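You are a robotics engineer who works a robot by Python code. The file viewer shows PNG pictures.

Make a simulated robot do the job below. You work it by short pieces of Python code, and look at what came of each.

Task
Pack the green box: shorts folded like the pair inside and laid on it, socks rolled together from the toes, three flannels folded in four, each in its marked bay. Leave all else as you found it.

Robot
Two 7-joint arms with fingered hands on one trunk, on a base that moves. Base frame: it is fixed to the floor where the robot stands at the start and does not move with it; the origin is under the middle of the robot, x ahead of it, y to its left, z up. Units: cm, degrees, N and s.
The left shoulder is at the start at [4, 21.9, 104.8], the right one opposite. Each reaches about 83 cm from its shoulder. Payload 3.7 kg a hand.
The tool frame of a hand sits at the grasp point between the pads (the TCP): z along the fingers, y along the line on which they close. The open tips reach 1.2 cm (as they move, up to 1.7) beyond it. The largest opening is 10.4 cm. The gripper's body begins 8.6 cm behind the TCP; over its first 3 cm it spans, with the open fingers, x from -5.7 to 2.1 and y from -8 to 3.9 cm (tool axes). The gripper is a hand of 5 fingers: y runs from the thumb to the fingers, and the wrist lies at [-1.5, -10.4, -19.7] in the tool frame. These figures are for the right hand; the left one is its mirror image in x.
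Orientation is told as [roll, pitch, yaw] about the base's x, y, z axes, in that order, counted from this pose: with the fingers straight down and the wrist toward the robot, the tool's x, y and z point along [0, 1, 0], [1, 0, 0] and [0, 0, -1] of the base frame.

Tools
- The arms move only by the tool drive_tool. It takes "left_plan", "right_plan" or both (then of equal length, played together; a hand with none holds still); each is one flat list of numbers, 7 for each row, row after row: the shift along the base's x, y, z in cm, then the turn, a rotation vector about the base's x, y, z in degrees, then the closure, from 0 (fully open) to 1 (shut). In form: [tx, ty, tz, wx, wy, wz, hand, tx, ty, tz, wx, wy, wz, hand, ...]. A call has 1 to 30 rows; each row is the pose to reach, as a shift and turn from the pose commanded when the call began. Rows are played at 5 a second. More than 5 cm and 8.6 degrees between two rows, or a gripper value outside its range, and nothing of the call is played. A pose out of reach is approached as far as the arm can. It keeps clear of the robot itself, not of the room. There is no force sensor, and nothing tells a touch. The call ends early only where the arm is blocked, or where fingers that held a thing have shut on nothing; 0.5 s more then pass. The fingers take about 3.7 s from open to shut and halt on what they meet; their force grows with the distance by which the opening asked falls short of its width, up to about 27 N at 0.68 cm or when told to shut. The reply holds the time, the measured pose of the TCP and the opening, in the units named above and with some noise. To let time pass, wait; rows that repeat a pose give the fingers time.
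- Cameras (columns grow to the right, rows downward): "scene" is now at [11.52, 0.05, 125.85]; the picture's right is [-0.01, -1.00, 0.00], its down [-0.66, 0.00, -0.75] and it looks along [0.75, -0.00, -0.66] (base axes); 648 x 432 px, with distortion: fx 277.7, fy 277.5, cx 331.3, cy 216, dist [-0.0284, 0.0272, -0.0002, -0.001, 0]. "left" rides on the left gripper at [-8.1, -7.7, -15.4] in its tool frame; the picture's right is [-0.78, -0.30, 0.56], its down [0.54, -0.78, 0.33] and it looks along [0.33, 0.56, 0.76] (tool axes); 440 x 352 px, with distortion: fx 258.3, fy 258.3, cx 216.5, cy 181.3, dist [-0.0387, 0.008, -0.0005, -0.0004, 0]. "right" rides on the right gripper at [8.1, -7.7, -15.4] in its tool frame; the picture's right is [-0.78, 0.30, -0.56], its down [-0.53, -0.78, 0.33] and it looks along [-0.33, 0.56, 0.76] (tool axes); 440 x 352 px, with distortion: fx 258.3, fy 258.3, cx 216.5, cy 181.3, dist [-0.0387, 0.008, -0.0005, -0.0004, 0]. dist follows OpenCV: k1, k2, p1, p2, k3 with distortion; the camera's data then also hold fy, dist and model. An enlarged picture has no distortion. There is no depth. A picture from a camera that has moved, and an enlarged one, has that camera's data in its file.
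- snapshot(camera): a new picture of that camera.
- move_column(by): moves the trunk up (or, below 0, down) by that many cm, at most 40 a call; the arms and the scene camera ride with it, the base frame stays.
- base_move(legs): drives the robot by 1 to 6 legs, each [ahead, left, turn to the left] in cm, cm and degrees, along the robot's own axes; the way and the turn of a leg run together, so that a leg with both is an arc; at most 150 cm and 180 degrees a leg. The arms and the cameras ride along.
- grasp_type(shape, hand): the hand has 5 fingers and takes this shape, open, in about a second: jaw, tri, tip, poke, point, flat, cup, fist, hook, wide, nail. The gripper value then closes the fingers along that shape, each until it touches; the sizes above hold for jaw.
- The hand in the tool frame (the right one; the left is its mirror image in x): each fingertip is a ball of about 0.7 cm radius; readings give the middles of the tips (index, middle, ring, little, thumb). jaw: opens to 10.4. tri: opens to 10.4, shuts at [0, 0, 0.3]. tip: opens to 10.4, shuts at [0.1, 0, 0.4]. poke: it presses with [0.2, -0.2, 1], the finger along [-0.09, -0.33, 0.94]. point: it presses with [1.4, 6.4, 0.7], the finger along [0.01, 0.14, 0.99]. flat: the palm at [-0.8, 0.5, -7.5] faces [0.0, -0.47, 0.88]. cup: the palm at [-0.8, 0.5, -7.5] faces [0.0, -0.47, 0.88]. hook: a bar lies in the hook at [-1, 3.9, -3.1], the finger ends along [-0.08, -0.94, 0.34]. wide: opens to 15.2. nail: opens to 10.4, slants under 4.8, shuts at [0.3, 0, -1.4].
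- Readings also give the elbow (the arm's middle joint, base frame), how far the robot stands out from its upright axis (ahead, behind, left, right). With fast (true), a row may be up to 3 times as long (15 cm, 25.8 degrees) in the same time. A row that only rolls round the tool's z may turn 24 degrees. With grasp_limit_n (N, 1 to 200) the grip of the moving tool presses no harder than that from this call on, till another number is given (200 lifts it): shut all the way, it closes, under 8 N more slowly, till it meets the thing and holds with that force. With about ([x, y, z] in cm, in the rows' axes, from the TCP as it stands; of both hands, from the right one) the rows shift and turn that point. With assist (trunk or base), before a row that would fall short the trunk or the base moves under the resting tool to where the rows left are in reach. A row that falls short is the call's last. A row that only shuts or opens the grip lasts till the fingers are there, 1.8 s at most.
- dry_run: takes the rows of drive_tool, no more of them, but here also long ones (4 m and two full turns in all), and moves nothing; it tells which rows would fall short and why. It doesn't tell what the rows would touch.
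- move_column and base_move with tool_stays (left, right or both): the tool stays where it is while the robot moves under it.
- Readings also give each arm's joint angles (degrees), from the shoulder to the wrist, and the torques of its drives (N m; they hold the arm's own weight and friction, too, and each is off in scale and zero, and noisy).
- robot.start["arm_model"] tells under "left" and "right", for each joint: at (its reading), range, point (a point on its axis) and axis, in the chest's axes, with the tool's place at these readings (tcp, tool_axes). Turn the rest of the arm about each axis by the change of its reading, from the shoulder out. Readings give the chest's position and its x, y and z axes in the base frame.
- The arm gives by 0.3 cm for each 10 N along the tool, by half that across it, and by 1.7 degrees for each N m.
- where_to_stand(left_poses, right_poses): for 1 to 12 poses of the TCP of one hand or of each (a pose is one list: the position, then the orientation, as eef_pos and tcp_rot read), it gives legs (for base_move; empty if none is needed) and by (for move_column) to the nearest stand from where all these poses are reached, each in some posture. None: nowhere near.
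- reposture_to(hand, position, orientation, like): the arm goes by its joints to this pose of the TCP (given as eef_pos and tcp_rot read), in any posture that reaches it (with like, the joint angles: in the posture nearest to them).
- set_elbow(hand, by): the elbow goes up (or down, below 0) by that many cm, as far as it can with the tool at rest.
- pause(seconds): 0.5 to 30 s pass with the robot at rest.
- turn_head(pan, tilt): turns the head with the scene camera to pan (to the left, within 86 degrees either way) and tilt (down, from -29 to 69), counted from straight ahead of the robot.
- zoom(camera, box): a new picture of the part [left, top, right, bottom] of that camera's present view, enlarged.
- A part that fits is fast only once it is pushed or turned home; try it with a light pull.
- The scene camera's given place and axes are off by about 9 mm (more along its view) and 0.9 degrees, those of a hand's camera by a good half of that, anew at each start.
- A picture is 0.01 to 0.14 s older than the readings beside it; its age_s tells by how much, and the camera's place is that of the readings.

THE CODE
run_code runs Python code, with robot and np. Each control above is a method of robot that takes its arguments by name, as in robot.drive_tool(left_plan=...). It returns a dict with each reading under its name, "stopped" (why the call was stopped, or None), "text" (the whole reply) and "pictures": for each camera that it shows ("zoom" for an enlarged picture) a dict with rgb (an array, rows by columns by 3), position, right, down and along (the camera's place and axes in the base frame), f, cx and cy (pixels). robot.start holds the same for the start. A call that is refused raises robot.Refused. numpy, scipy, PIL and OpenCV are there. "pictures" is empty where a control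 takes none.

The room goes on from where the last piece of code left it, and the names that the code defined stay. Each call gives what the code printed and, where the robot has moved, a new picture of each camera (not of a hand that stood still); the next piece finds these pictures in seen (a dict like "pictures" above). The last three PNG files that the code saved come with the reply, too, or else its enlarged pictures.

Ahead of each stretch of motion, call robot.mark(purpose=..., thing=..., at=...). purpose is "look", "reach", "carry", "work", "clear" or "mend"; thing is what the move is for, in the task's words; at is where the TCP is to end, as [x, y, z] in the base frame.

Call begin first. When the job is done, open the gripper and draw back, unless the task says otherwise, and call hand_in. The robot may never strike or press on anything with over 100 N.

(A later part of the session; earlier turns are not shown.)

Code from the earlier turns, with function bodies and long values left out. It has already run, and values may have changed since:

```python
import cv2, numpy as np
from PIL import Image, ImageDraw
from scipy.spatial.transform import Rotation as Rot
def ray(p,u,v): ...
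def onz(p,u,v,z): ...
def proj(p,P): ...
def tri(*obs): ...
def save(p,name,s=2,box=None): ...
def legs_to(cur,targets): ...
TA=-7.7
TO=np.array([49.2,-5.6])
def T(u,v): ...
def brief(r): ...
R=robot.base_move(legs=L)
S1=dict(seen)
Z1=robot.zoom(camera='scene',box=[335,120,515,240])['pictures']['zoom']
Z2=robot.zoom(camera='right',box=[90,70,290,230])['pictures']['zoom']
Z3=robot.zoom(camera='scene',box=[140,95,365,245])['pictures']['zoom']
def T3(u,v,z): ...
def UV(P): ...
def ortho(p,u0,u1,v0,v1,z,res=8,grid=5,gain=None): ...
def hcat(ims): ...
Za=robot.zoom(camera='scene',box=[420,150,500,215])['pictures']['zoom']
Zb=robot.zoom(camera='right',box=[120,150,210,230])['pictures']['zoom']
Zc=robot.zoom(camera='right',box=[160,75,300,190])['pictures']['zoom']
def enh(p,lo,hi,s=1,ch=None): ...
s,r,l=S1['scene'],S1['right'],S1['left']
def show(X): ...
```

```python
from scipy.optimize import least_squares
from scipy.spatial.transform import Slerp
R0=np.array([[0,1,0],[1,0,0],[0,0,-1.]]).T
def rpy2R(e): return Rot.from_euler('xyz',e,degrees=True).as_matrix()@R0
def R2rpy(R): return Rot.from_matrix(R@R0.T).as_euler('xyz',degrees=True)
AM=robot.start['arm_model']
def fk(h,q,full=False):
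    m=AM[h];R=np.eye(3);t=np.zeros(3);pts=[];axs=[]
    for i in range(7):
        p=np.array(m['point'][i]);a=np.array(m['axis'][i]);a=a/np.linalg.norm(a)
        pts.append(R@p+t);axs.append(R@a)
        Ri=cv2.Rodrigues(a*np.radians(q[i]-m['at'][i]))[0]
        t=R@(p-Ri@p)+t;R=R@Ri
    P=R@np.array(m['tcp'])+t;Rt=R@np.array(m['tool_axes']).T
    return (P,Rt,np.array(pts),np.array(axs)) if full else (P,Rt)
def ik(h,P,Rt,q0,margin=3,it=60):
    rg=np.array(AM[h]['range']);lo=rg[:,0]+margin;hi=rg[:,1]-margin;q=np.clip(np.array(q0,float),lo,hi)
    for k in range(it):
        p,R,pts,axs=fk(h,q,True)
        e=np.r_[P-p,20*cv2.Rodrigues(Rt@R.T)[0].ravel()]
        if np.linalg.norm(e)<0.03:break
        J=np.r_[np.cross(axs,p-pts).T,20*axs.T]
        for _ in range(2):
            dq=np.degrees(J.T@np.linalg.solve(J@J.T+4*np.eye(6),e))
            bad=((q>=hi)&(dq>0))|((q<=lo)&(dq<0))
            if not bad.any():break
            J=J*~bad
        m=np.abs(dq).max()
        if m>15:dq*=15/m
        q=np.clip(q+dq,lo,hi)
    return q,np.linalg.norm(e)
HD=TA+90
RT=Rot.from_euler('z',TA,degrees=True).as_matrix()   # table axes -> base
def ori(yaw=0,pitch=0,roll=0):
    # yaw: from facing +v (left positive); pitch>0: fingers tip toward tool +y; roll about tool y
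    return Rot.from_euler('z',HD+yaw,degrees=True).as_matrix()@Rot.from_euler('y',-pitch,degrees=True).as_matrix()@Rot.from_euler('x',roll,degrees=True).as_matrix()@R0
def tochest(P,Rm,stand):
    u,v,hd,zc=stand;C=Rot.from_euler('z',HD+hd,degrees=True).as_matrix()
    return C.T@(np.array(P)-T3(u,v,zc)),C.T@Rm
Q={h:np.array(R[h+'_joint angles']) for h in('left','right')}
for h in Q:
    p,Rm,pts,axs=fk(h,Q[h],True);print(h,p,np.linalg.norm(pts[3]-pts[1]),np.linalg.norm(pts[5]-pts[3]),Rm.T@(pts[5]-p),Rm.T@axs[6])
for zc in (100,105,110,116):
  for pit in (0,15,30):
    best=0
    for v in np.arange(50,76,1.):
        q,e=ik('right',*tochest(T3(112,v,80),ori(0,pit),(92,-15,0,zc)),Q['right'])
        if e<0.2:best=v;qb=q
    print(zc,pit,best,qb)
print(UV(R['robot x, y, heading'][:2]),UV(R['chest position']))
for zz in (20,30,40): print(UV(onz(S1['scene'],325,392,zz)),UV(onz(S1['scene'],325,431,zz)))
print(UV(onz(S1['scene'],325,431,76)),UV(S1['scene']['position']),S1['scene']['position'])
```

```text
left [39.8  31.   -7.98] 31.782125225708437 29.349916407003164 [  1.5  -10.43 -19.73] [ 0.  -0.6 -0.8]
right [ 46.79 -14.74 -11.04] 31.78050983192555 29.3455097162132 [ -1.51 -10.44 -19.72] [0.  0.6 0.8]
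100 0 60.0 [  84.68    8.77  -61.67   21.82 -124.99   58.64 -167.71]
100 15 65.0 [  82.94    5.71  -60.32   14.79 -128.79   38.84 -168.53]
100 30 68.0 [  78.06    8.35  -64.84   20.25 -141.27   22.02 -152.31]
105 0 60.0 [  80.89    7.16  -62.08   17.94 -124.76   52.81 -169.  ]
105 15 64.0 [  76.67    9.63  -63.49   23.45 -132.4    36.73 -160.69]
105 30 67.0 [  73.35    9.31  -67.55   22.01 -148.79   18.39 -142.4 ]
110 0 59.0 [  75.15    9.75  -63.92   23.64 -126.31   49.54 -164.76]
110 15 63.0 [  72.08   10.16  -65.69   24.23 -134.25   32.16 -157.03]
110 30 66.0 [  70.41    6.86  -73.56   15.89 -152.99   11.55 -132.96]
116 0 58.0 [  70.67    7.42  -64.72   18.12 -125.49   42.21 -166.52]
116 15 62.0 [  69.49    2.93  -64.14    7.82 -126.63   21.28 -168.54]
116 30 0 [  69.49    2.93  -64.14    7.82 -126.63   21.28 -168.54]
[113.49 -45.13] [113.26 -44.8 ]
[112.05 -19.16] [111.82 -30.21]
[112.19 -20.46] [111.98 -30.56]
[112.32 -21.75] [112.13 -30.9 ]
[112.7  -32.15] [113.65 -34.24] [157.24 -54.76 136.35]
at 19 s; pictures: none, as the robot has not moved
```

```python
H=('left','right');CMD={};LAST={}
def sync(r,hands=H):
    LAST.update({k:v for k,v in r.items() if k not in('pictures',)})
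    for h in hands:
        g=CMD[h][2] if h in CMD else 0.
        CMD[h]=[np.array(r[h+'_eef_pos'],float),rpy2R(r[h+'_tcp_rot']),g]
sync(R)
def G(w): return float(np.clip(1-w/10.4,0,1))
def plan(left=None,right=None,step=4.0,astep=7.5,n=None):
    ks={'left':left,'right':right};hs=[h for h in H if ks[h] is not None];N=len(ks[hs[0]])
    cur={h:list(CMD[h]) for h in hs};rows={h:[] for h in hs}
    for i in range(N):
        tg={}
        for h in hs:
            k=ks[h][i] if ks[h][i] is not None else (None,None,None)
            tg[h]=[cur[h][j] if k[j] is None else (np.array(k[j],float) if j<2 else k[j]) for j in range(3)]
        st=step[i] if isinstance(step,(list,tuple)) else step
        m=max([1]+[int(np.ceil(max(np.linalg.norm(tg[h][0]-cur[h][0])/st,np.degrees(Rot.from_matrix(tg[h][1]@cur[h][1].T).magnitude())/astep)-1e-6)) for h in hs])
        if n is not None and n[i]: m=max(m,n[i])
        for h in hs:
            rv=Rot.from_matrix(tg[h][1]@cur[h][1].T).as_rotvec()
            for j in range(1,m+1):
                t=j/m;rows[h].append([cur[h][0]+t*(tg[h][0]-cur[h][0]),Rot.from_rotvec(rv*t).as_matrix()@cur[h][1],cur[h][2]+t*(tg[h][2]-cur[h][2])])
            cur[h]=tg[h]
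    return rows
def flat(h,rows):
    P,Rm,g=CMD[h];o=[]
    for p,r_,gg in rows:o+=[*(p-P),*np.degrees(Rot.from_matrix(r_@Rm.T).as_rotvec()),float(np.clip(gg,0,1))]
    return [float(x) for x in o]
def st(r=None):
    r=r or LAST
    s='t=%.1f stop=%s base=%s hd=%.1f zc=%.1f'%(r['time'],r['stopped'],UV(r['robot x, y, heading'][:2]),r['robot x, y, heading'][2]-HD,r['chest position'][2])
    for h in H:
        P=np.array(r[h+'_eef_pos']);e=P-CMD[h][0];ang=np.degrees(Rot.from_matrix(rpy2R(r[h+'_tcp_rot'])@CMD[h][1].T).magnitude())
        s+='\n %s uvz=%s err=%s a=%.1f w=%.2f q=%s tq=%s el=%s'%(h,np.r_[UV(P),P[2]],RT.T@e,ang,r[h+'_gripper_width'],np.round(r[h+'_joint angles']).astype(int),np.array(r[h+'_joint torques']),np.round(np.r_[UV(r[h+'_elbow']),r[h+'_elbow'][2]]).astype(int))
    print(s)
def play(rows,quiet=False,**kw):
    hs=list(rows);N=len(rows[hs[0]]);nc=int(np.ceil(N/30));sz=int(np.ceil(N/nc))
    for i in range(0,N,sz):
        r=robot.drive_tool(**{h+'_plan':flat(h,rows[h][i:i+sz]) for h in hs},**kw)
        LAST.update({k:v for k,v in r.items() if k!='pictures'})
        for h in hs:CMD[h]=list(rows[h][i:i+sz][-1])
        if kw.get('assist'): sync(r,[h for h in H if h not in hs])
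        extra=r['text'].split('time:')[0].strip()
        if extra:print('TEXT:',extra)
        if r['stopped']:
            print('STOPPED',r['stopped']);st();sync(r,hs);return r
    if not quiet:st()
    return r
def go(left=None,right=None,step=4.0,astep=7.5,n=None,quiet=False,**kw): return play(plan(left,right,step,astep,n),quiet,**kw)
def dry(left=None,right=None,shift=(0,0,0),step=4.0,astep=7.5,n=None):
    rows=plan(left,right,step,astep,n);hs=list(rows);N=len(rows[hs[0]])
    idx=np.unique(np.round(np.linspace(0,N-1,min(N,30))).astype(int));d=RT@np.array(shift,float)
    r=robot.dry_run(**{h+'_plan':flat(h,[[rows[h][i][0]-d,rows[h][i][1],rows[h][i][2]] for i in idx]) for h in hs})
    print(N,'rows:',r['text'])
def base_to(*targets,**kw):
    L=legs_to(LAST['robot x, y, heading'],[(*T(u,v),HD+hd) for u,v,hd in targets])
    r=robot.base_move(legs=L,**kw);sync(r)
    extra=r['text'].split('time:')[0].strip()
    if extra:print('TEXT:',extra)
    return r
def column(by,**kw):
    r=robot.move_column(by=by,**kw);sync(r);return r
robot.mark(purpose='reach',thing='shorts',at=list(T3(104,9,86)))
base_to((90,-41,0));column(-6);st()
kl=[(T3(73,19,88),ori(-10,8),G(4.5))];kr=[(T3(104,9,88),ori(0,8),G(4.5))]
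dry(kl,kr)
```

```text
t=22.2 stop=None base=[ 90.03 -40.5 ] hd=0.0 zc=110.6
 left uvz=[ 59.33  -0.58 102.44] err=[0. 0. 0.] a=0.0 w=10.37 q=[  52   69  -18  129   72 -101   44] tq=[ 9.52  5.03  4.7  -0.13 -0.66  0.68  0.  ] el=[ 39 -26 105]
 right uvz=[105.15   6.25  99.43] err=[0. 0. 0.] a=0.0 w=10.37 q=[  78   41  -58  120 -123  102 -115] tq=[15.74  1.72  4.91 -0.43 -0.99 -0.41 -0.04] el=[132 -12 107]
7 rows: every row is in reach
left fingertips at the last pose, as now bent (base frame): [[126.5, 8.6, 88.6], [124.9, 9.3, 88.5], [123.3, 9.8, 88.9], [121.7, 9.8, 90.7], [122.4, -2.2, 87.0]]
right fingertips at the last pose, as now bent (base frame): [[153.7, -4.9, 88.5], [155.4, -5.0, 88.4], [157.1, -5.3, 88.8], [158.5, -6.0, 90.7], [152.7, -16.5, 87.0]]
at 22 s; pictures: scene, right, left
```

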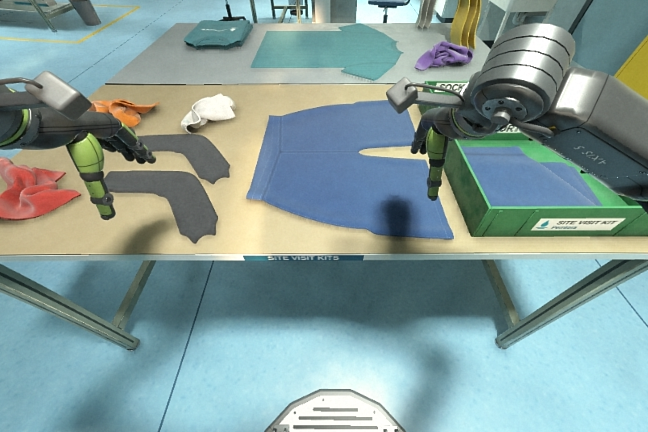

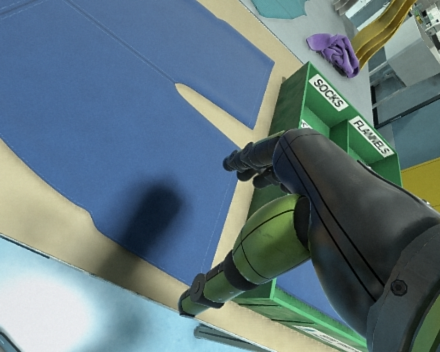

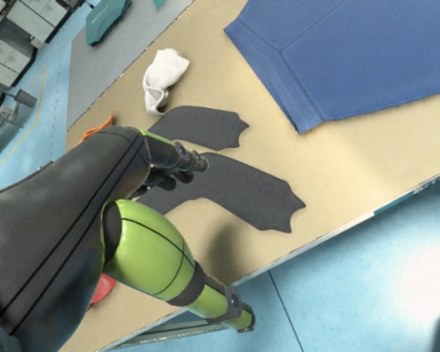

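```python
def hires(cam,box=None,nx=2,ny=2):
    W,Hh=(648,432) if cam=='scene' else (440,352)
    box=box or [0,0,W,Hh];w=(box[2]-box[0])/nx;h=(box[3]-box[1])/ny;T_=[]
    for j in range(ny):
        for i in range(nx):
            b=[max(0,int(box[0]+i*w-5)),max(0,int(box[1]+j*h-5)),min(W,int(box[0]+(i+1)*w+5)),min(Hh,int(box[1]+(j+1)*h+5))]
            T_.append(robot.zoom(camera=cam,box=b)['pictures']['zoom'])
    f=float(np.mean([t['f'] for t in T_]))
    x0=min(-t['cx']/t['f'] for t in T_);x1=max((t['rgb'].shape[1]-t['cx'])/t['f'] for t in T_)
    y0=min(-t['cy']/t['f'] for t in T_);y1=max((t['rgb'].shape[0]-t['cy'])/t['f'] for t in T_)
    o=dict(T_[0]);o.update(f=f,cx=-x0*f,cy=-y0*f);X,Y=np.meshgrid(np.arange(int((x1-x0)*f)),np.arange(int((y1-y0)*f)))
    acc=np.zeros((*X.shape,3));ws=np.zeros(X.shape)
    for t in T_:
        mx=((X-o['cx'])/f*t['f']+t['cx']).astype(np.float32);my=((Y-o['cy'])/f*t['f']+t['cy']).astype(np.float32)
        wgt=np.clip(np.minimum(np.minimum(mx-1,t['rgb'].shape[1]-2-mx),np.minimum(my-1,t['rgb'].shape[0]-2-my)),0,15)
        acc+=cv2.remap(np.ascontiguousarray(t['rgb']),mx,my,cv2.INTER_LINEAR)*wgt[...,None];ws+=wgt
    o['rgb']=(acc/np.maximum(ws,1e-6)[...,None]).astype(np.uint8);o['cam']=cam
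    for k in('position','right','down','along'):o[k]=np.mean([t[k] for t in T_],0)
    return o
A={c:hires(c) for c in H};A['scene']=hires('scene',[0,70,648,280],3,1)
robot.mark(purpose='reach',thing='shorts',at=list(T3(104,9,88)))
go(kl,kr,step=3)
B={c:hires(c) for c in H};B['scene']=hires('scene',[0,70,648,280],3,1)
hcat([ortho(A['scene'],55,125,-3,75,78.5,res=9),ortho(B['scene'],55,125,-3,75,78.5,res=9)]).save('a.png')
hcat([ortho(A['left'],55,125,-3,75,78.5,res=9),ortho(B['left'],55,125,-3,75,78.5,res=9)]).save('b.png')
hcat([ortho(A['right'],55,125,-3,75,78.5,res=9),ortho(B['right'],55,125,-3,75,78.5,res=9)]).save('c.png')
```

```text
t=25.4 stop=None base=[ 90.03 -40.5 ] hd=0.0 zc=110.6
 left uvz=[73.09 18.86 88.08] err=[ 0.09 -0.14  0.08] a=0.2 w=4.45 q=[ 52  35 -44  98  36 -76  32] tq=[17.22  1.94  5.94  3.57 -0.46  0.77 -0.01] el=[ 52 -15  95]
 right uvz=[104.14   8.9   88.  ] err=[ 0.14 -0.1   0.  ] a=0.3 w=4.49 q=[  65   43  -70  121 -147   87 -110] tq=[16.51  1.26  5.23  0.9  -0.93 -0.23  0.01] el=[133 -14 101]
at 25 s; pictures: scene, right, left, a.png, b.png, c.png
```

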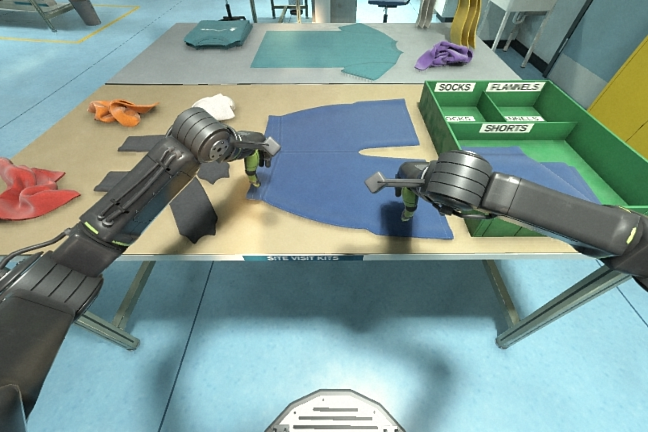

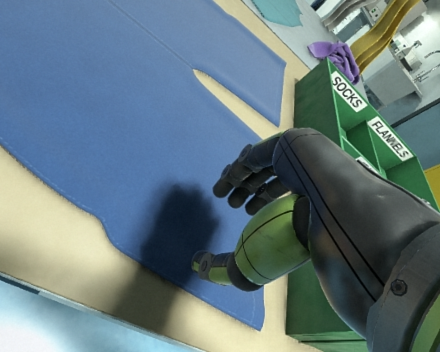

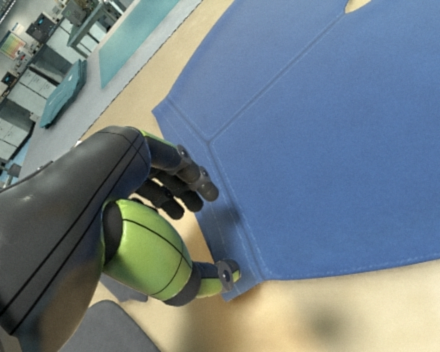

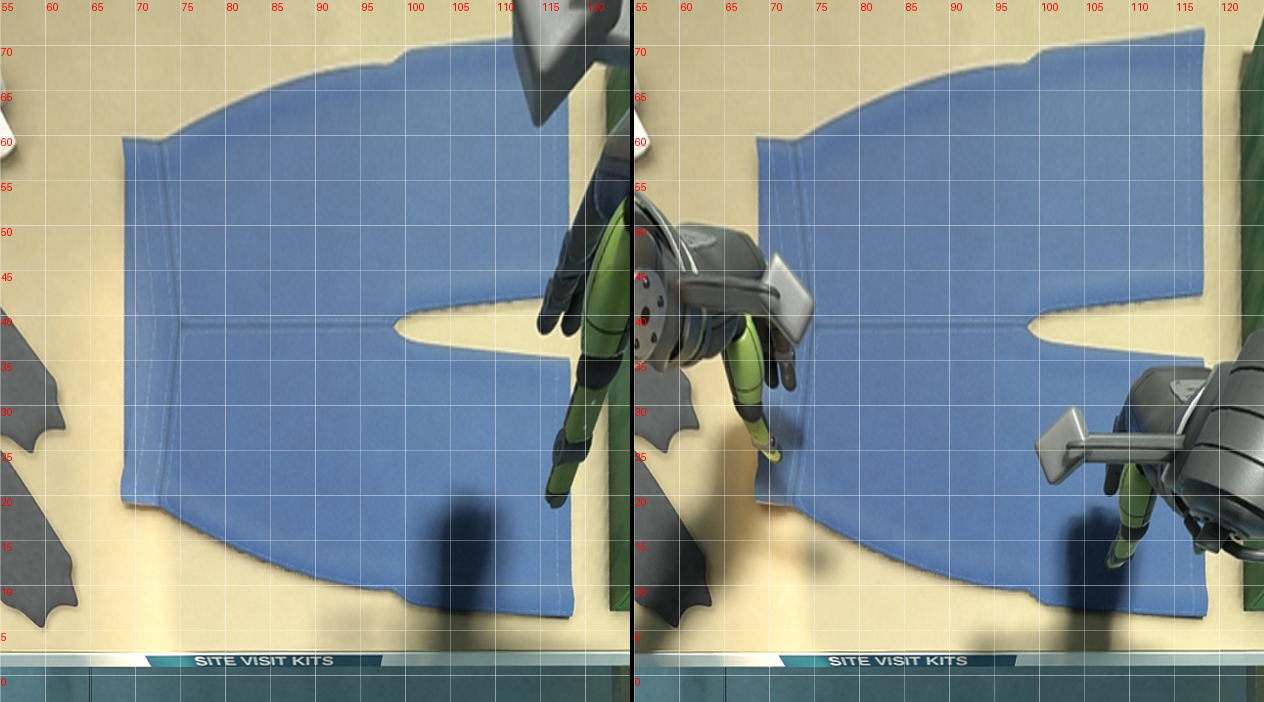

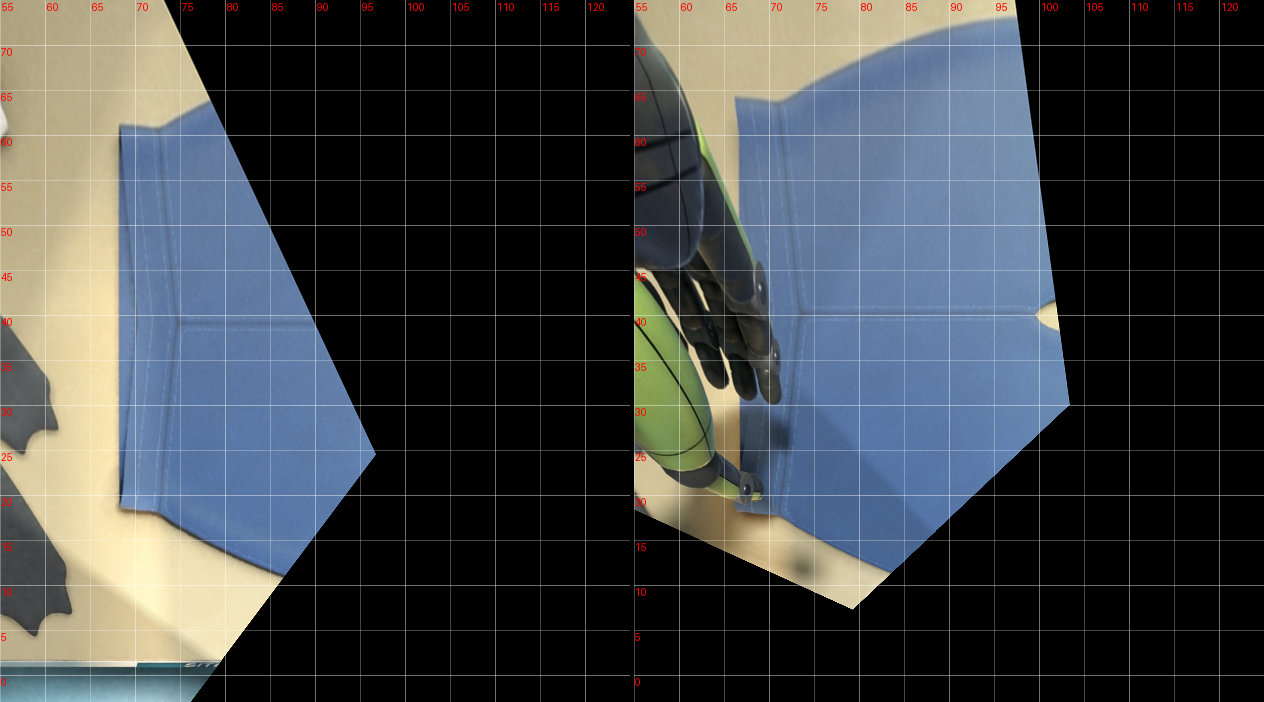

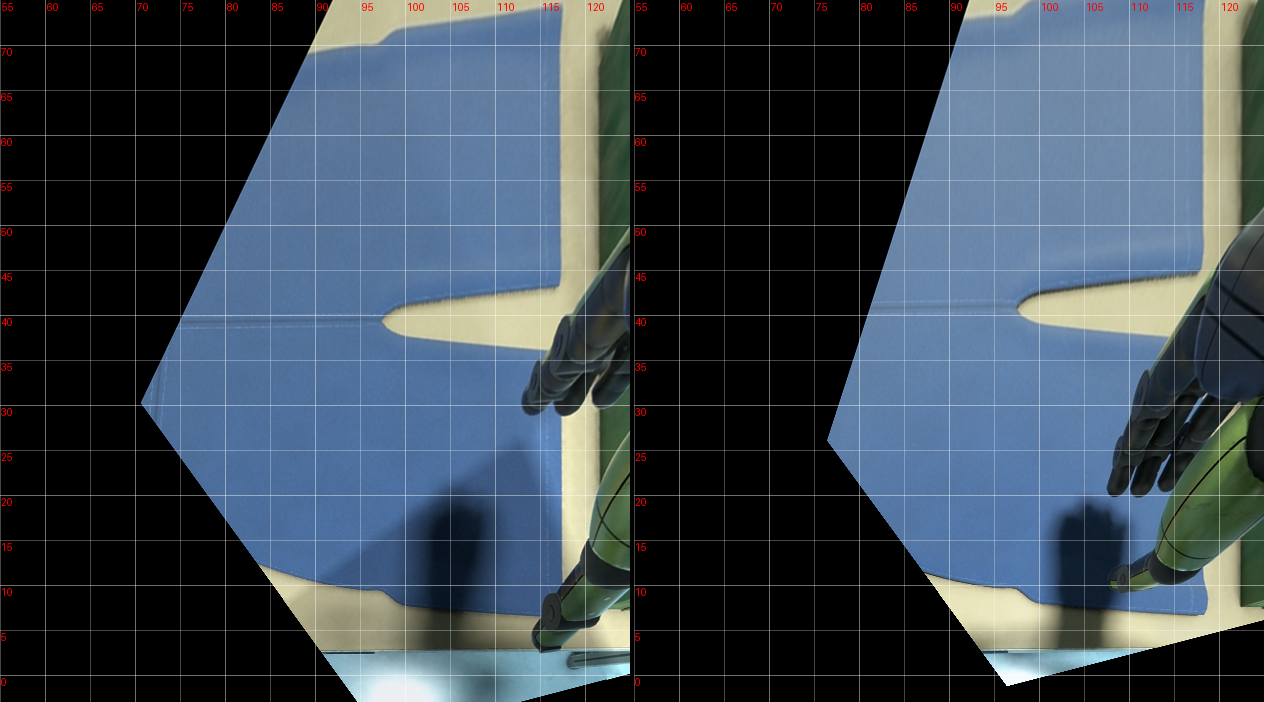

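```python
def o2px(p,x,y,u0=55,v1=75,res=9,z=78.5): return proj(p,T3(u0+x/res,v1-y/res,z))[0]
OBS=[]
def add(p,d,**k):
    for n_,(x,y) in d.items(): OBS.append((p,n_,o2px(p,x,y,**k)))
add(A['scene'],dict(wf=(122,137),wn=(121,503),j=(179,326),cr=(394,327),n1=(395,591),n2=(409,602),hn=(573,616),hif=(569,294),hf=(569,29),f1=(392,63),f2=(412,49),s1=(65,427),s2=(33,451),s3=(78,605),s4=(43,628),bx=(610,609)))
add(A['left'],dict(wf=(119,124),wn=(120,510),j=(177,323),s1=(58,429),s2=(23,454),s3=(72,613),s4=(36,636)))
add(B['left'],dict(wf=(101,97),j=(166,313),cr=(401,315),wn=(101,511)))
add(A['right'],dict(cr=(382,320),n1=(381,591),n2=(397,603),hif=(559,285),hf=(562,5),f1=(377,43),f2=(398,28)))
add(B['right'],dict(cr=(383,309),n1=(383,588),n2=(402,601),hn=(569,615),hif=(567,271),bx=(607,606)))
CAL={c:np.zeros(6) for c in('scene','left','right')}
def corr(p,x=None):
    if x is None:
        if p.get('corr'):return p
        x=CAL[p['cam']]
    M=np.stack([p['right'],p['down'],p['along']],1);M2=M@Rot.from_rotvec(np.radians(x[3:])).as_matrix()
    o=dict(p);o.update(position=np.array(p['position'])+M@x[:3],right=M2[:,0],down=M2[:,1],along=M2[:,2],corr=True);return o
def ba(OBS,extra=None):
    names=sorted({o[1] for o in OBS});pics=[]
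    for o in OBS:
        if not any(o[0] is q for q in pics):pics.append(o[0])
    pi=[[i for i,q in enumerate(pics) if q is o[0]][0] for o in OBS];cams=['scene','left','right']
    X0=[tri(*[(o[0],*o[2]) for o in OBS if o[1]==n_])[0] for n_ in names]
    def res(x):
        C=x[:18].reshape(3,6);D=x[18:18+6*len(pics)].reshape(-1,6);X=x[18+6*len(pics):].reshape(-1,3)
        cp=[corr(p,C[cams.index(p['cam'])]+D[i]) for i,p in enumerate(pics)]
        r=[(proj(cp[pi[k]],X[names.index(o[1])])[0]-o[2])/o[0]['f']/0.0025 for k,o in enumerate(OBS)]
        r+=[C[0]/[.5,.5,.9,.55,.55,.55],C[1]/.33,C[2]/.33]
        r+=[D[i]/([.2,.2,.2,.2,.2,.2] if p['cam']!='scene' else .08) for i,p in enumerate(pics)]
        if extra:r.append(extra({n_:X[i] for i,n_ in enumerate(names)}))
        return np.concatenate(r)
    s_=least_squares(res,np.r_[np.zeros(18+6*len(pics)),np.ravel(X0)],loss='soft_l1',f_scale=1.5)
    x=s_.x;cov=np.linalg.pinv(s_.jac.T@s_.jac);sd=np.sqrt(np.diag(cov))[18+6*len(pics):].reshape(-1,3)
    for i,c in enumerate(cams):CAL[c]=x[6*i:6*i+6];print(c,CAL[c])
    X=x[18+6*len(pics):].reshape(-1,3)
    for i,n_ in enumerate(names):print(n_,UV(X[i]),X[i][2].round(2),sd[i])
    print('cost',s_.cost,len(s_.fun));return {n_:X[i] for i,n_ in enumerate(names)}
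PT=ba(OBS,lambda X:np.array([(X[a][2]-X[b][2])/.2 for a,b in[('s1','s2'),('s2','s3'),('s3','s4'),('n1','f1'),('n2','f2'),('hf','hn'),('hif','hn')]]+[(X['s1'][2]-X['bx'][2]-.4)/.4]))
```

```text
scene [-0.51  0.03 -0.52  0.41 -0.41 -0.11]
left [ 0.14 -0.2   0.27 -0.01 -0.14 -0.08]
right [ 0.15  0.15 -0.28 -0.11  0.01 -0.17]
bx [121.2    6.85] 79.97 [0.64 0.37 0.56]
cr [97.57 36.89] 80.62 [0.41 0.61 0.52]
f1 [97.05 66.55] 80.3 [0.56 1.66 0.8 ]
f2 [99.23 67.53] 80.61 [0.6  1.65 0.78]
hf [116.57  70.64] 80.28 [0.78 1.36 0.61]
hif [116.49  41.14] 80.33 [0.65 0.81 0.59]
hn [116.93   5.81] 80.27 [0.59 0.36 0.58]
j [74.22 36.71] 80.91 [0.36 0.85 0.66]
n1 [97.58  8.56] 80.3 [0.35 0.46 0.77]
n2 [99.4   7.14] 80.61 [0.37 0.43 0.75]
s1 [61.75 26.18] 80.42 [0.42 0.64 0.57]
s2 [58.12 23.56] 80.4 [0.46 0.62 0.57]
s3 [63.3   6.73] 80.41 [0.41 0.42 0.58]
s4 [59.5   4.28] 80.41 [0.45 0.42 0.59]
wf [68.15 56.31] 81.62 [0.42 1.26 0.7 ]
wn [68.3  16.85] 81.58 [0.37 0.43 0.51]
cost 10.201578852552739 136
at 25 s; pictures: none, as the robot has not moved
```

```python
print(LAST['left_fingertips'],LAST['right_fingertips'])
ZT=80.0
def wrench(h,dtq,r=None):
    r=r or LAST;p,Rm,pts,axs=fk(h,r[h+'_joint angles'],True)
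    J=np.cross(axs,p-pts)/100
    F=np.linalg.lstsq(J,-np.array(dtq),rcond=None)[0]
    return RT.T@(np.array(r['chest axes']).T@F)
def tq(h): return np.array(LAST[h+'_joint torques'])
robot.mark(purpose='reach',thing='shorts',at=list(T3(104,8.8,81.7)))
pl=np.array([76.8,17.2]);pr=np.array([104,8.8])
go([(T3(*pl,83.2),ori(-18,4),None)],[(T3(*pr,83.2),ori(0,4),None)],step=2)
t0={h:tq(h) for h in H}
go([(T3(*pl,81.9),None,None)],[(T3(*pr,81.9),None,None)],step=0.7)
print({h:wrench(h,tq(h)-t0[h]) for h in H})
zl=robot.zoom(camera='left',box=[130,140,330,320]);zr=robot.zoom(camera='right',box=[110,140,310,320])
```

```text
[[-0.6, 2.97, 0.41], [1.01, 2.82, 0.39], [2.73, 3.02, 0.0], [4.29, 3.22, -1.2], [-0.01, -3.05, 0.28]] [[0.59, 3.01, 0.44], [-1.18, 2.86, 0.35], [-2.74, 2.96, 0.04], [-4.26, 3.2, -1.17], [-0.07, -3.1, 0.31]]
t=26.7 stop=None base=[ 90.03 -40.5 ] hd=0.0 zc=110.6
 left uvz=[76.81 17.12 83.24] err=[ 0.01 -0.08  0.04] a=0.1 w=4.45 q=[ 50  32 -47  96  38 -72  27] tq=[16.88  0.82  5.54  3.68 -0.31  0.66 -0.09] el=[ 53 -15  94]
 right uvz=[104.09   8.75  83.2 ] err=[ 0.09 -0.05  0.  ] a=0.2 w=4.49 q=[  61   42  -72  117 -149   83 -110] tq=[15.54  2.66  5.2   1.77 -1.04 -0.28  0.  ] el=[132 -15  99]
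t=27.3 stop=None base=[ 90.03 -40.5 ] hd=0.0 zc=110.6
 left uvz=[76.88 17.09 82.01] err=[ 0.08 -0.11  0.11] a=0.2 w=4.45 q=[ 48  32 -47  95  37 -71  27] tq=[16.57  0.58  5.58  3.52 -0.34  0.64 -0.03] el=[ 53 -15  93]
 right uvz=[104.11   8.73  81.93] err=[ 0.11 -0.07  0.03] a=0.3 w=4.49 q=[  60   42  -73  116 -150   82 -109] tq=[15.33  2.    5.23  1.27 -1.05 -0.33  0.05] el=[132 -15  99]
{'left': array([-0.41, -0.66,  0.72]), 'right': array([ 1.42, -2.34,  1.84])}
at 27 s; pictures: scene, right, left, 055_zoom.png, 056_zoom.png
```

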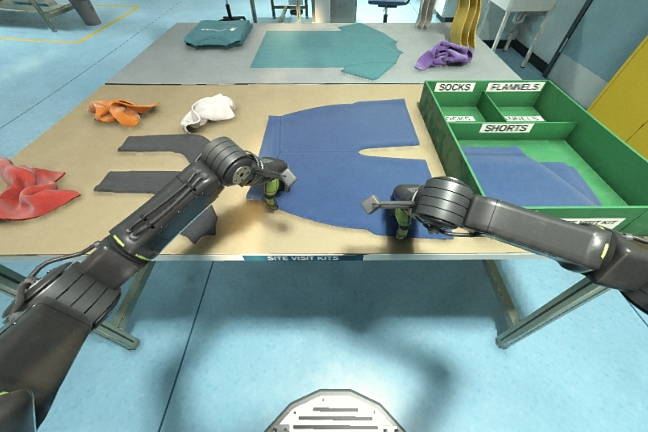

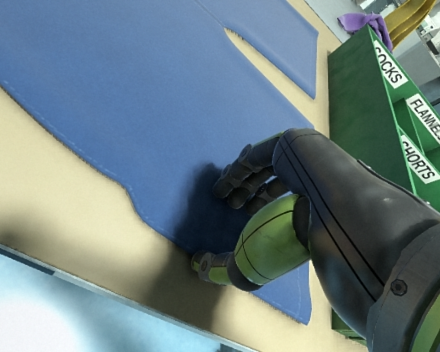

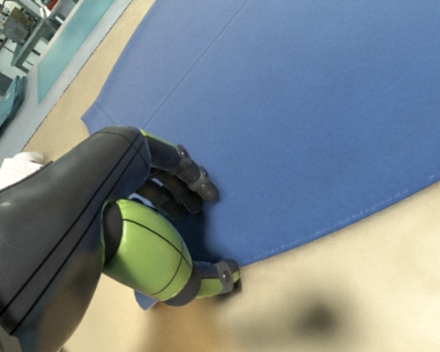

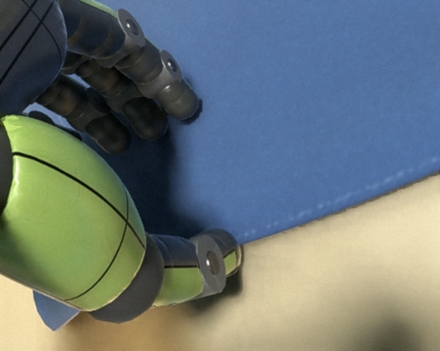

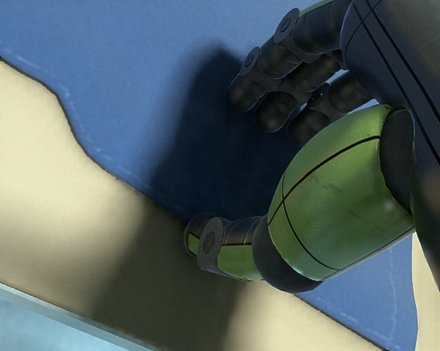

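```python
zz={h:81.9 for h in H};done={h:False for h in H}
for k in range(4):
    for h in H:
        if not done[h]:zz[h]-=0.4
    go([(T3(*pl,zz['left']),None,None)],[(T3(*pr,zz['right']),None,None)],quiet=True)
    for h in H:
        F=wrench(h,tq(h)-t0[h]);print(h,round(zz[h],2),LAST[h+'_eef_pos'][2],F,LAST[h+'_gripper_width'])
        if F[2]>5:done[h]=True
    if all(done.values()):break
print(LAST['left_fingertips'],LAST['right_fingertips'])
zl=robot.zoom(camera='left',box=[130,140,330,320]);zr=robot.zoom(camera='right',box=[110,140,310,320])
```

```text
left 81.5 81.99 [-0.56 -0.47  7.15] 4.49
right 81.5 81.77 [ 2.49 -3.14  6.24] 4.49
[[-0.6, 2.97, 0.41], [1.01, 2.82, 0.39], [2.73, 3.02, 0.0], [4.29, 3.22, -1.2], [-0.01, -3.05, 0.28]] [[0.59, 3.01, 0.44], [-1.18, 2.86, 0.35], [-2.74, 2.96, 0.04], [-4.26, 3.2, -1.17], [-0.07, -3.1, 0.31]]
at 28 s; pictures: scene, 059_zoom.png, 060_zoom.png
```

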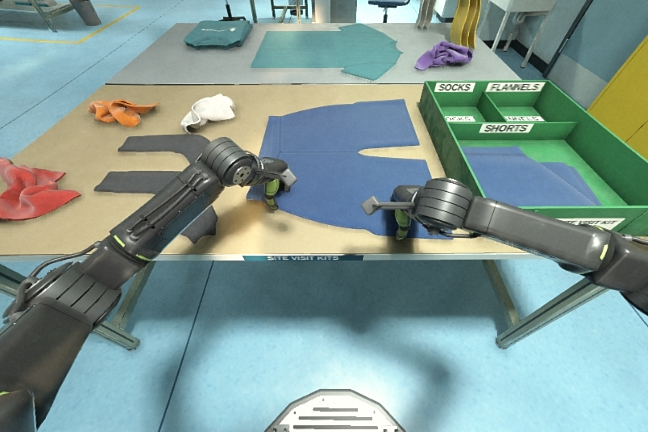

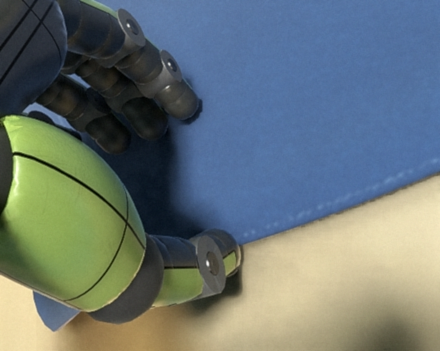

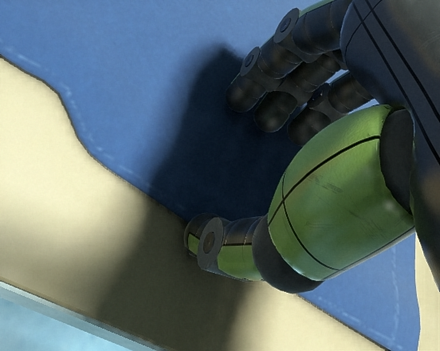

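```python
robot.mark(purpose='work',thing='shorts',at=list(T3(102,1,83)))
go([(None,None,1.0),(None,None,1.0)],[(None,None,1.0),(None,None,1.0)],n=[7,2])
print({h:wrench(h,tq(h)-t0[h]) for h in H})
print(LAST['left_fingertips'],LAST['right_fingertips'])
zl=robot.zoom(camera='left',box=[130,140,330,320]);zr=robot.zoom(camera='right',box=[110,140,310,320])
```

```text
t=31.6 stop=None base=[ 90.03 -40.5 ] hd=0.1 zc=110.6
 left uvz=[76.87 17.18 81.85] err=[ 0.07 -0.02  0.35] a=0.2 w=0.86 q=[ 48  32 -47  95  37 -70  27] tq=[13.03  1.84  3.55  3.1  -0.07 -0.25 -0.13] el=[ 53 -15  93]
 right uvz=[104.06   8.78  81.71] err=[ 0.06 -0.02  0.21] a=0.2 w=0.62 q=[  60   42  -73  116 -151   81 -109] tq=[14.05  2.37  3.75  0.97 -0.39  0.15 -0.07] el=[132 -15  99]
{'left': array([1.62, 4.61, 4.15]), 'right': array([ 0.59, -0.74,  4.25])}
[[-0.62, 1.31, 0.38], [1.05, 1.21, 0.33], [2.74, 0.85, 0.06], [4.28, 1.03, -1.21], [-0.13, -0.05, -0.11]] [[0.41, 1.17, 0.37], [-1.11, 1.05, 0.38], [-2.68, 0.58, -0.03], [-4.33, 0.84, -1.23], [0.11, -0.1, -0.09]]
at 32 s; pictures: scene, right, left, 063_zoom.png, 064_zoom.png
```

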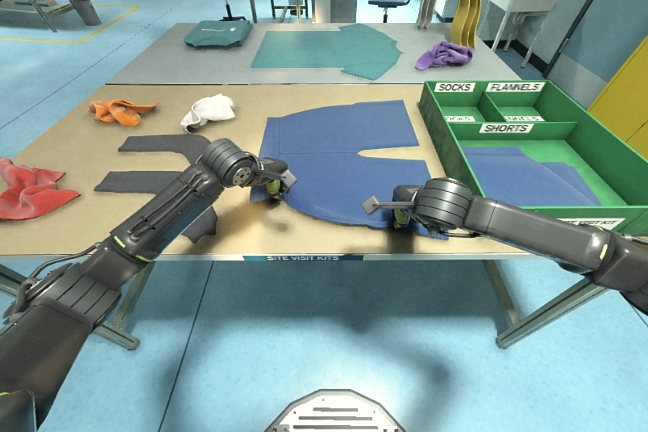

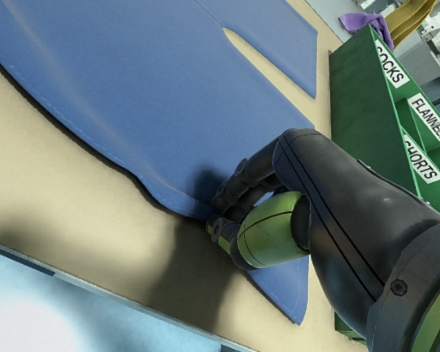

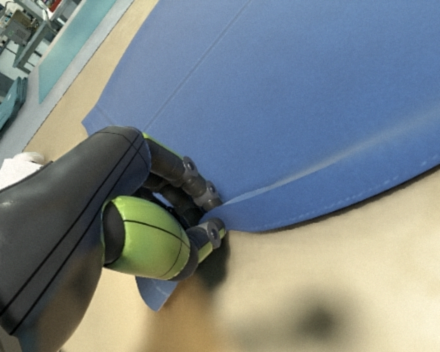

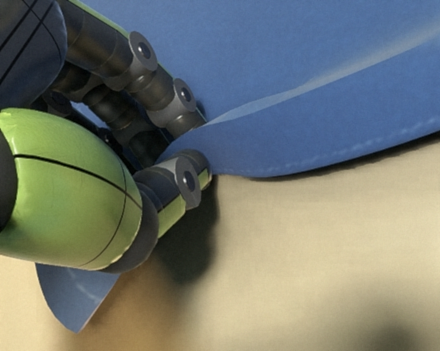

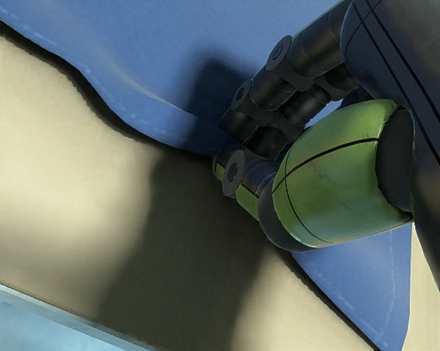

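```python
d=np.array([-1.5,-6.0])
go([(T3(*pl,82.5),None,None),(T3(*(pl+d),82.5),None,None)],[(T3(*pr,82.3),None,None),(T3(*(pr+d),82.3),None,None)],step=1.5)
C=corr(dict(robot.snapshot(camera='scene')['pictures']['scene'],cam='scene'))
ortho(C,55,125,-8,72,80.6,res=9).save('a.png')
```

```text
t=34.1 stop=None base=[ 90.03 -40.5 ] hd=0.0 zc=110.6
 left uvz=[75.33 11.11 82.57] err=[ 0.03 -0.09  0.07] a=0.2 w=0.35 q=[ 43  40 -46 110  37 -74  33] tq=[13.94  2.15  6.08  3.68 -0.54  0.67  0.01] el=[ 49 -18  93]
 right uvz=[102.58   2.66  82.31] err=[ 0.08 -0.14  0.01] a=0.1 w=0.51 q=[  58   43  -75  128 -154   90 -102] tq=[13.67  1.98  4.48  1.58 -0.9  -0.06 -0.03] el=[133 -16  98]
at 34 s; pictures: scene, right, left, a.png
```

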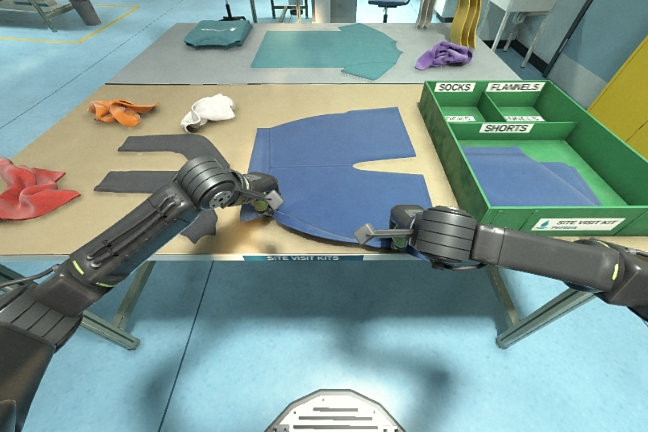

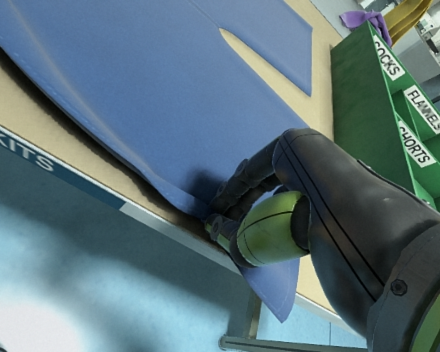

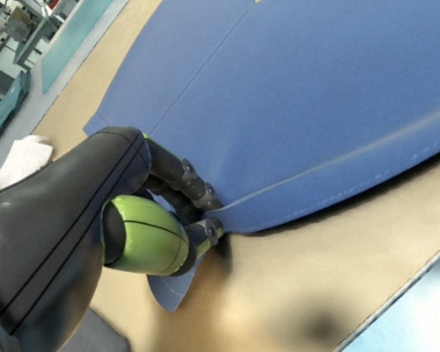

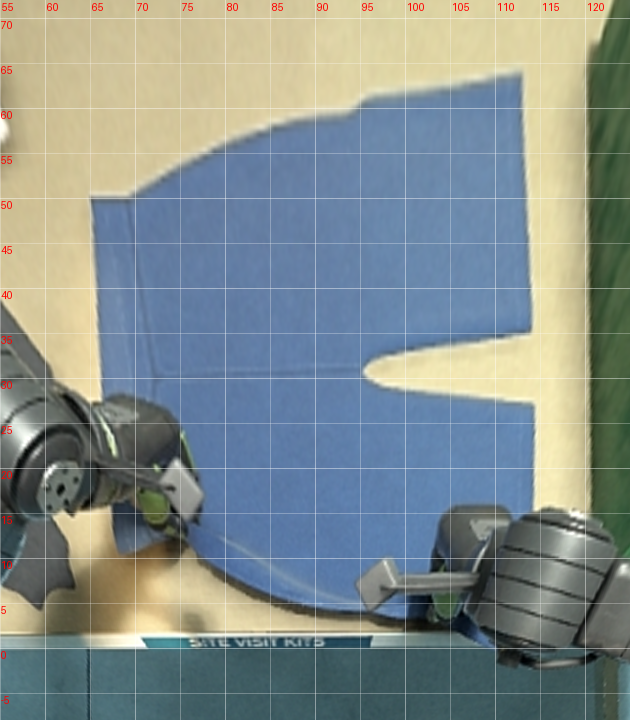

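```python
robot.mark(purpose='clear',thing='shorts',at=list(T3(102,4,92)))
e=np.array([0,-1.0])
go([(T3(*(pl+d+e),82.8),None,G(4)),(T3(*(pl+d+e),86),None,G(4.5)),(T3(72,16,91),ori(-10,4),None)],[(T3(*(pr+d+e),82.6),None,G(4)),(T3(*(pr+d+e),86),None,G(4.5)),(T3(104,14,92),ori(0,4),None)],n=[7,1,1])
def snap(c='scene'): return corr(dict(robot.snapshot(camera=c)['pictures'][c],cam=c))
C=snap();ortho(C,55,125,-8,72,80.6,res=9).save('a.png')
for zc in (101,104,107,110):
  for sv,hd in ((-14,0),(-14,4)):
    q,e1=ik('right',*tochest(T3(108,61,81.7),ori(0,0),(89,sv,hd,zc)),LAST['right_joint angles'])
    q2,e2=ik('left',*tochest(T3(71,49,81.7),ori(10,0),(89,sv,hd,zc)),LAST['left_joint angles'])
    print(zc,sv,hd,q,round(e1,2),q2,round(e2,2))
```

```text
t=38.5 stop=None base=[ 90.03 -40.5 ] hd=0.0 zc=110.6
 left uvz=[72.07 15.94 91.08] err=[ 0.07 -0.06  0.08] a=0.3 w=4.49 q=[ 55  38 -42 103  42 -84  33] tq=[16.27  1.99  5.71  3.49 -0.51  0.72 -0.03] el=[ 50 -14  97]
 right uvz=[104.03  13.92  91.99] err=[ 0.03 -0.08 -0.01] a=0.1 w=4.33 q=[  72   38  -66  108 -137   87 -119] tq=[17.72  0.91  5.31  0.71 -1.02 -0.47  0.04] el=[130 -12 103]
101 -14 0 [  85.58    7.86  -62.99   21.64 -124.31   59.15 -166.64] 0.02 [ 64.15  24.64 -45.67  81.79  31.38 -90.3   43.96] 0.0
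101 -14 4 [  82.51   18.78  -63.47   36.78 -126.17   63.33 -159.33] 0.01 [ 66.27  19.   -47.62  76.86  30.93 -88.28  42.38] 0.01
104 -14 0 [  82.99    7.56  -63.43   20.86 -124.49   56.09 -166.56] 0.02 [ 60.96  24.8  -46.23  81.57  29.69 -87.18  44.63] 0.0
104 -14 4 [  79.85   18.67  -64.07   36.36 -126.63   60.29 -158.81] 0.01 [ 63.17  19.17 -48.22  76.63  29.26 -85.25  42.99] 0.01
107 -14 0 [  81.01    5.87  -63.48   16.92 -124.07   52.2  -168.22] 0.02 [ 57.96  24.76 -46.81  80.77  27.94 -83.85  45.22] 0.0
107 -14 4 [  77.42   18.03  -64.63   34.77 -126.93   56.93 -158.8 ] 0.01 [ 60.26  19.14 -48.83  75.82  27.55 -82.    43.52] 0.01
110 -14 0 [  80.06    4.57  -74.02   12.99 -113.7    46.88 -169.  ] 0.18 [ 55.17  24.49 -47.39  79.4   26.16 -80.33  45.74] 0.01
110 -14 4 [  75.24   16.78  -65.11   31.86 -126.94   53.21 -159.46] 0.02 [ 57.55  18.89 -49.41  74.41  25.82 -78.52  43.97] 0.01
at 39 s; pictures: scene, right, left, a.png
```

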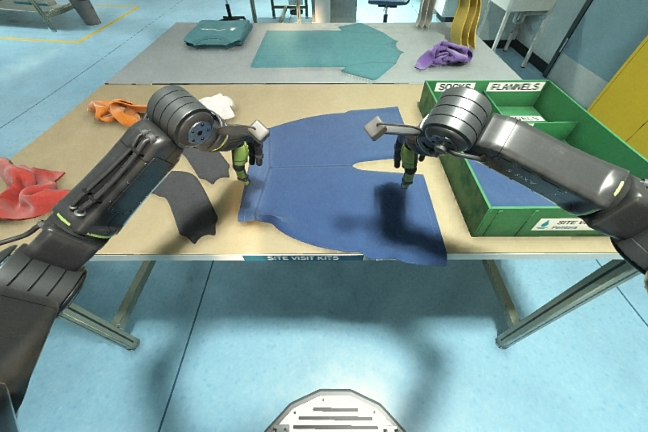

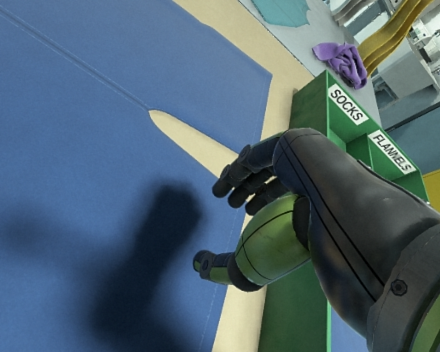

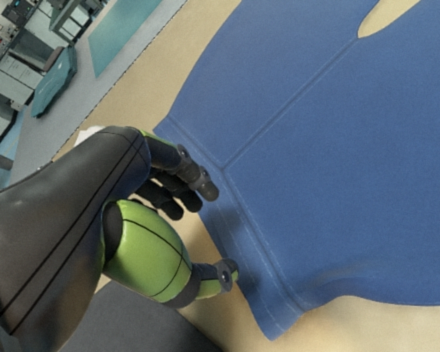

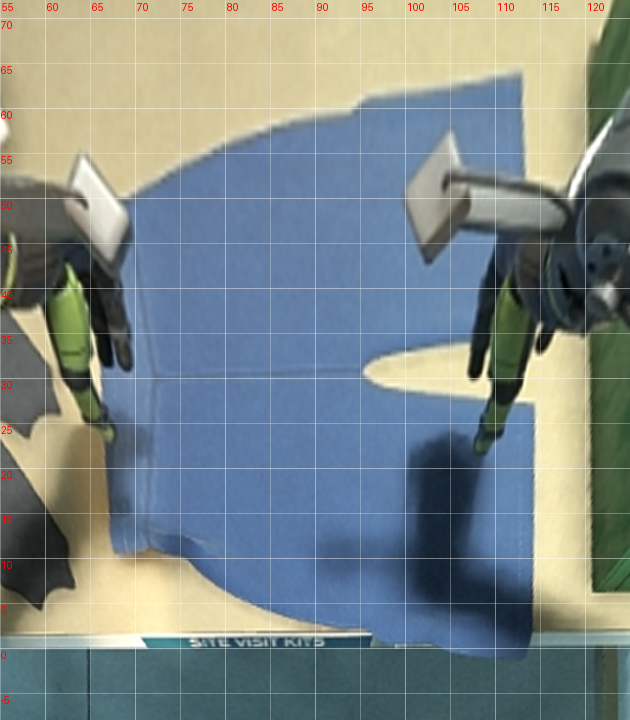

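```python
robot.mark(purpose='reach',thing='shorts',at=list(T3(108,61,82)))
base_to((89.5,-15,4));st()
kl=[(T3(70,48.5,86),ori(8,0),G(4.2))];kr=[(T3(108,60.5,86),ori(5,0),G(4.2))]
dry(kl+[(T3(70,48.5,81.3),None,None)],kr+[(T3(108,61,81.3),None,None)])
```

```text
t=41.1 stop=None base=[ 89.96 -15.72] hd=4.1 zc=110.6
 left uvz=[67.48 39.57 91.09] err=[0. 0. 0.] a=0.0 w=4.49 q=[ 55  38 -42 103  42 -84  33] tq=[15.94  2.46  6.04  3.36 -0.51  0.68 -0.01] el=[48  8 97]
 right uvz=[99.55 39.9  91.95] err=[0. 0. 0.] a=0.0 w=4.33 q=[  72   38  -66  108 -137   87 -119] tq=[18.15  1.93  5.61  0.67 -0.96 -0.37 -0.01] el=[128  16 103]
8 rows: right hand would fall short: row 8 (row 8: joint 7 at its end (1 is at the shoulder); short by 1.3 cm and 0.0 degrees; the last pose is in reach with the trunk moved by -5.0 cm; with assist the robot looks for a place from which the rows are in reach)
left fingertips at the last pose, as now bent (base frame): [[125.7, 35.9, 80.9], [124.0, 35.9, 80.9], [122.3, 36.0, 81.3], [120.8, 36.2, 82.5], [125.1, 30.0, 81.0]]
right fingertips at the last pose, as now bent (base frame): [[164.0, 43.4, 80.9], [165.7, 43.3, 80.9], [167.3, 43.2, 81.3], [168.9, 43.4, 82.5], [164.4, 37.4, 81.0]]
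at 41 s; pictures: scene, right, left
```

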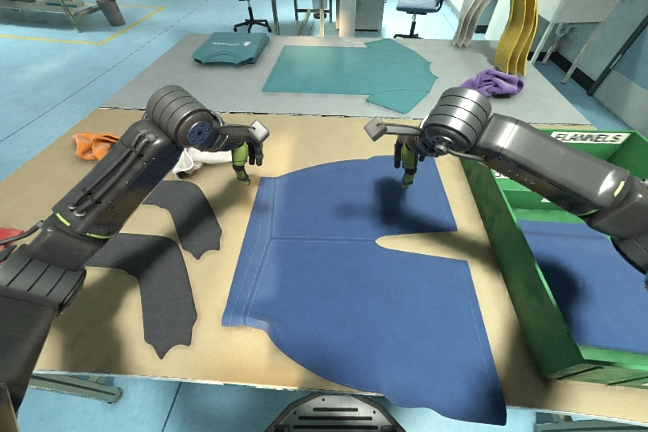

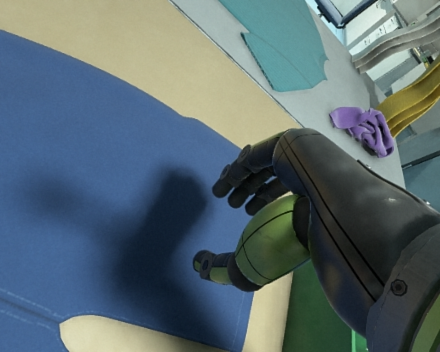

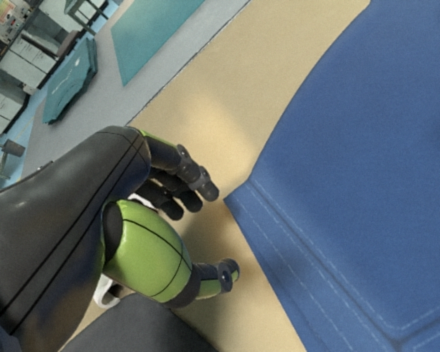

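```python
def hr(c,box=None,nx=2,ny=2): return corr(hires(c,box,nx,ny))
C=hr('scene',[100,100,560,432],2,2);Cl=snap('left');Cr=snap('right')
ortho(C,55,125,-8,72,80.8,res=10).save('a.png')
hcat([ortho(Cl,55,90,35,72,80.8,res=16),ortho(Cr,90,125,35,72,80.8,res=16)]).save('b.png')
```

```text
at 41 s; pictures: a.png, b.png
```

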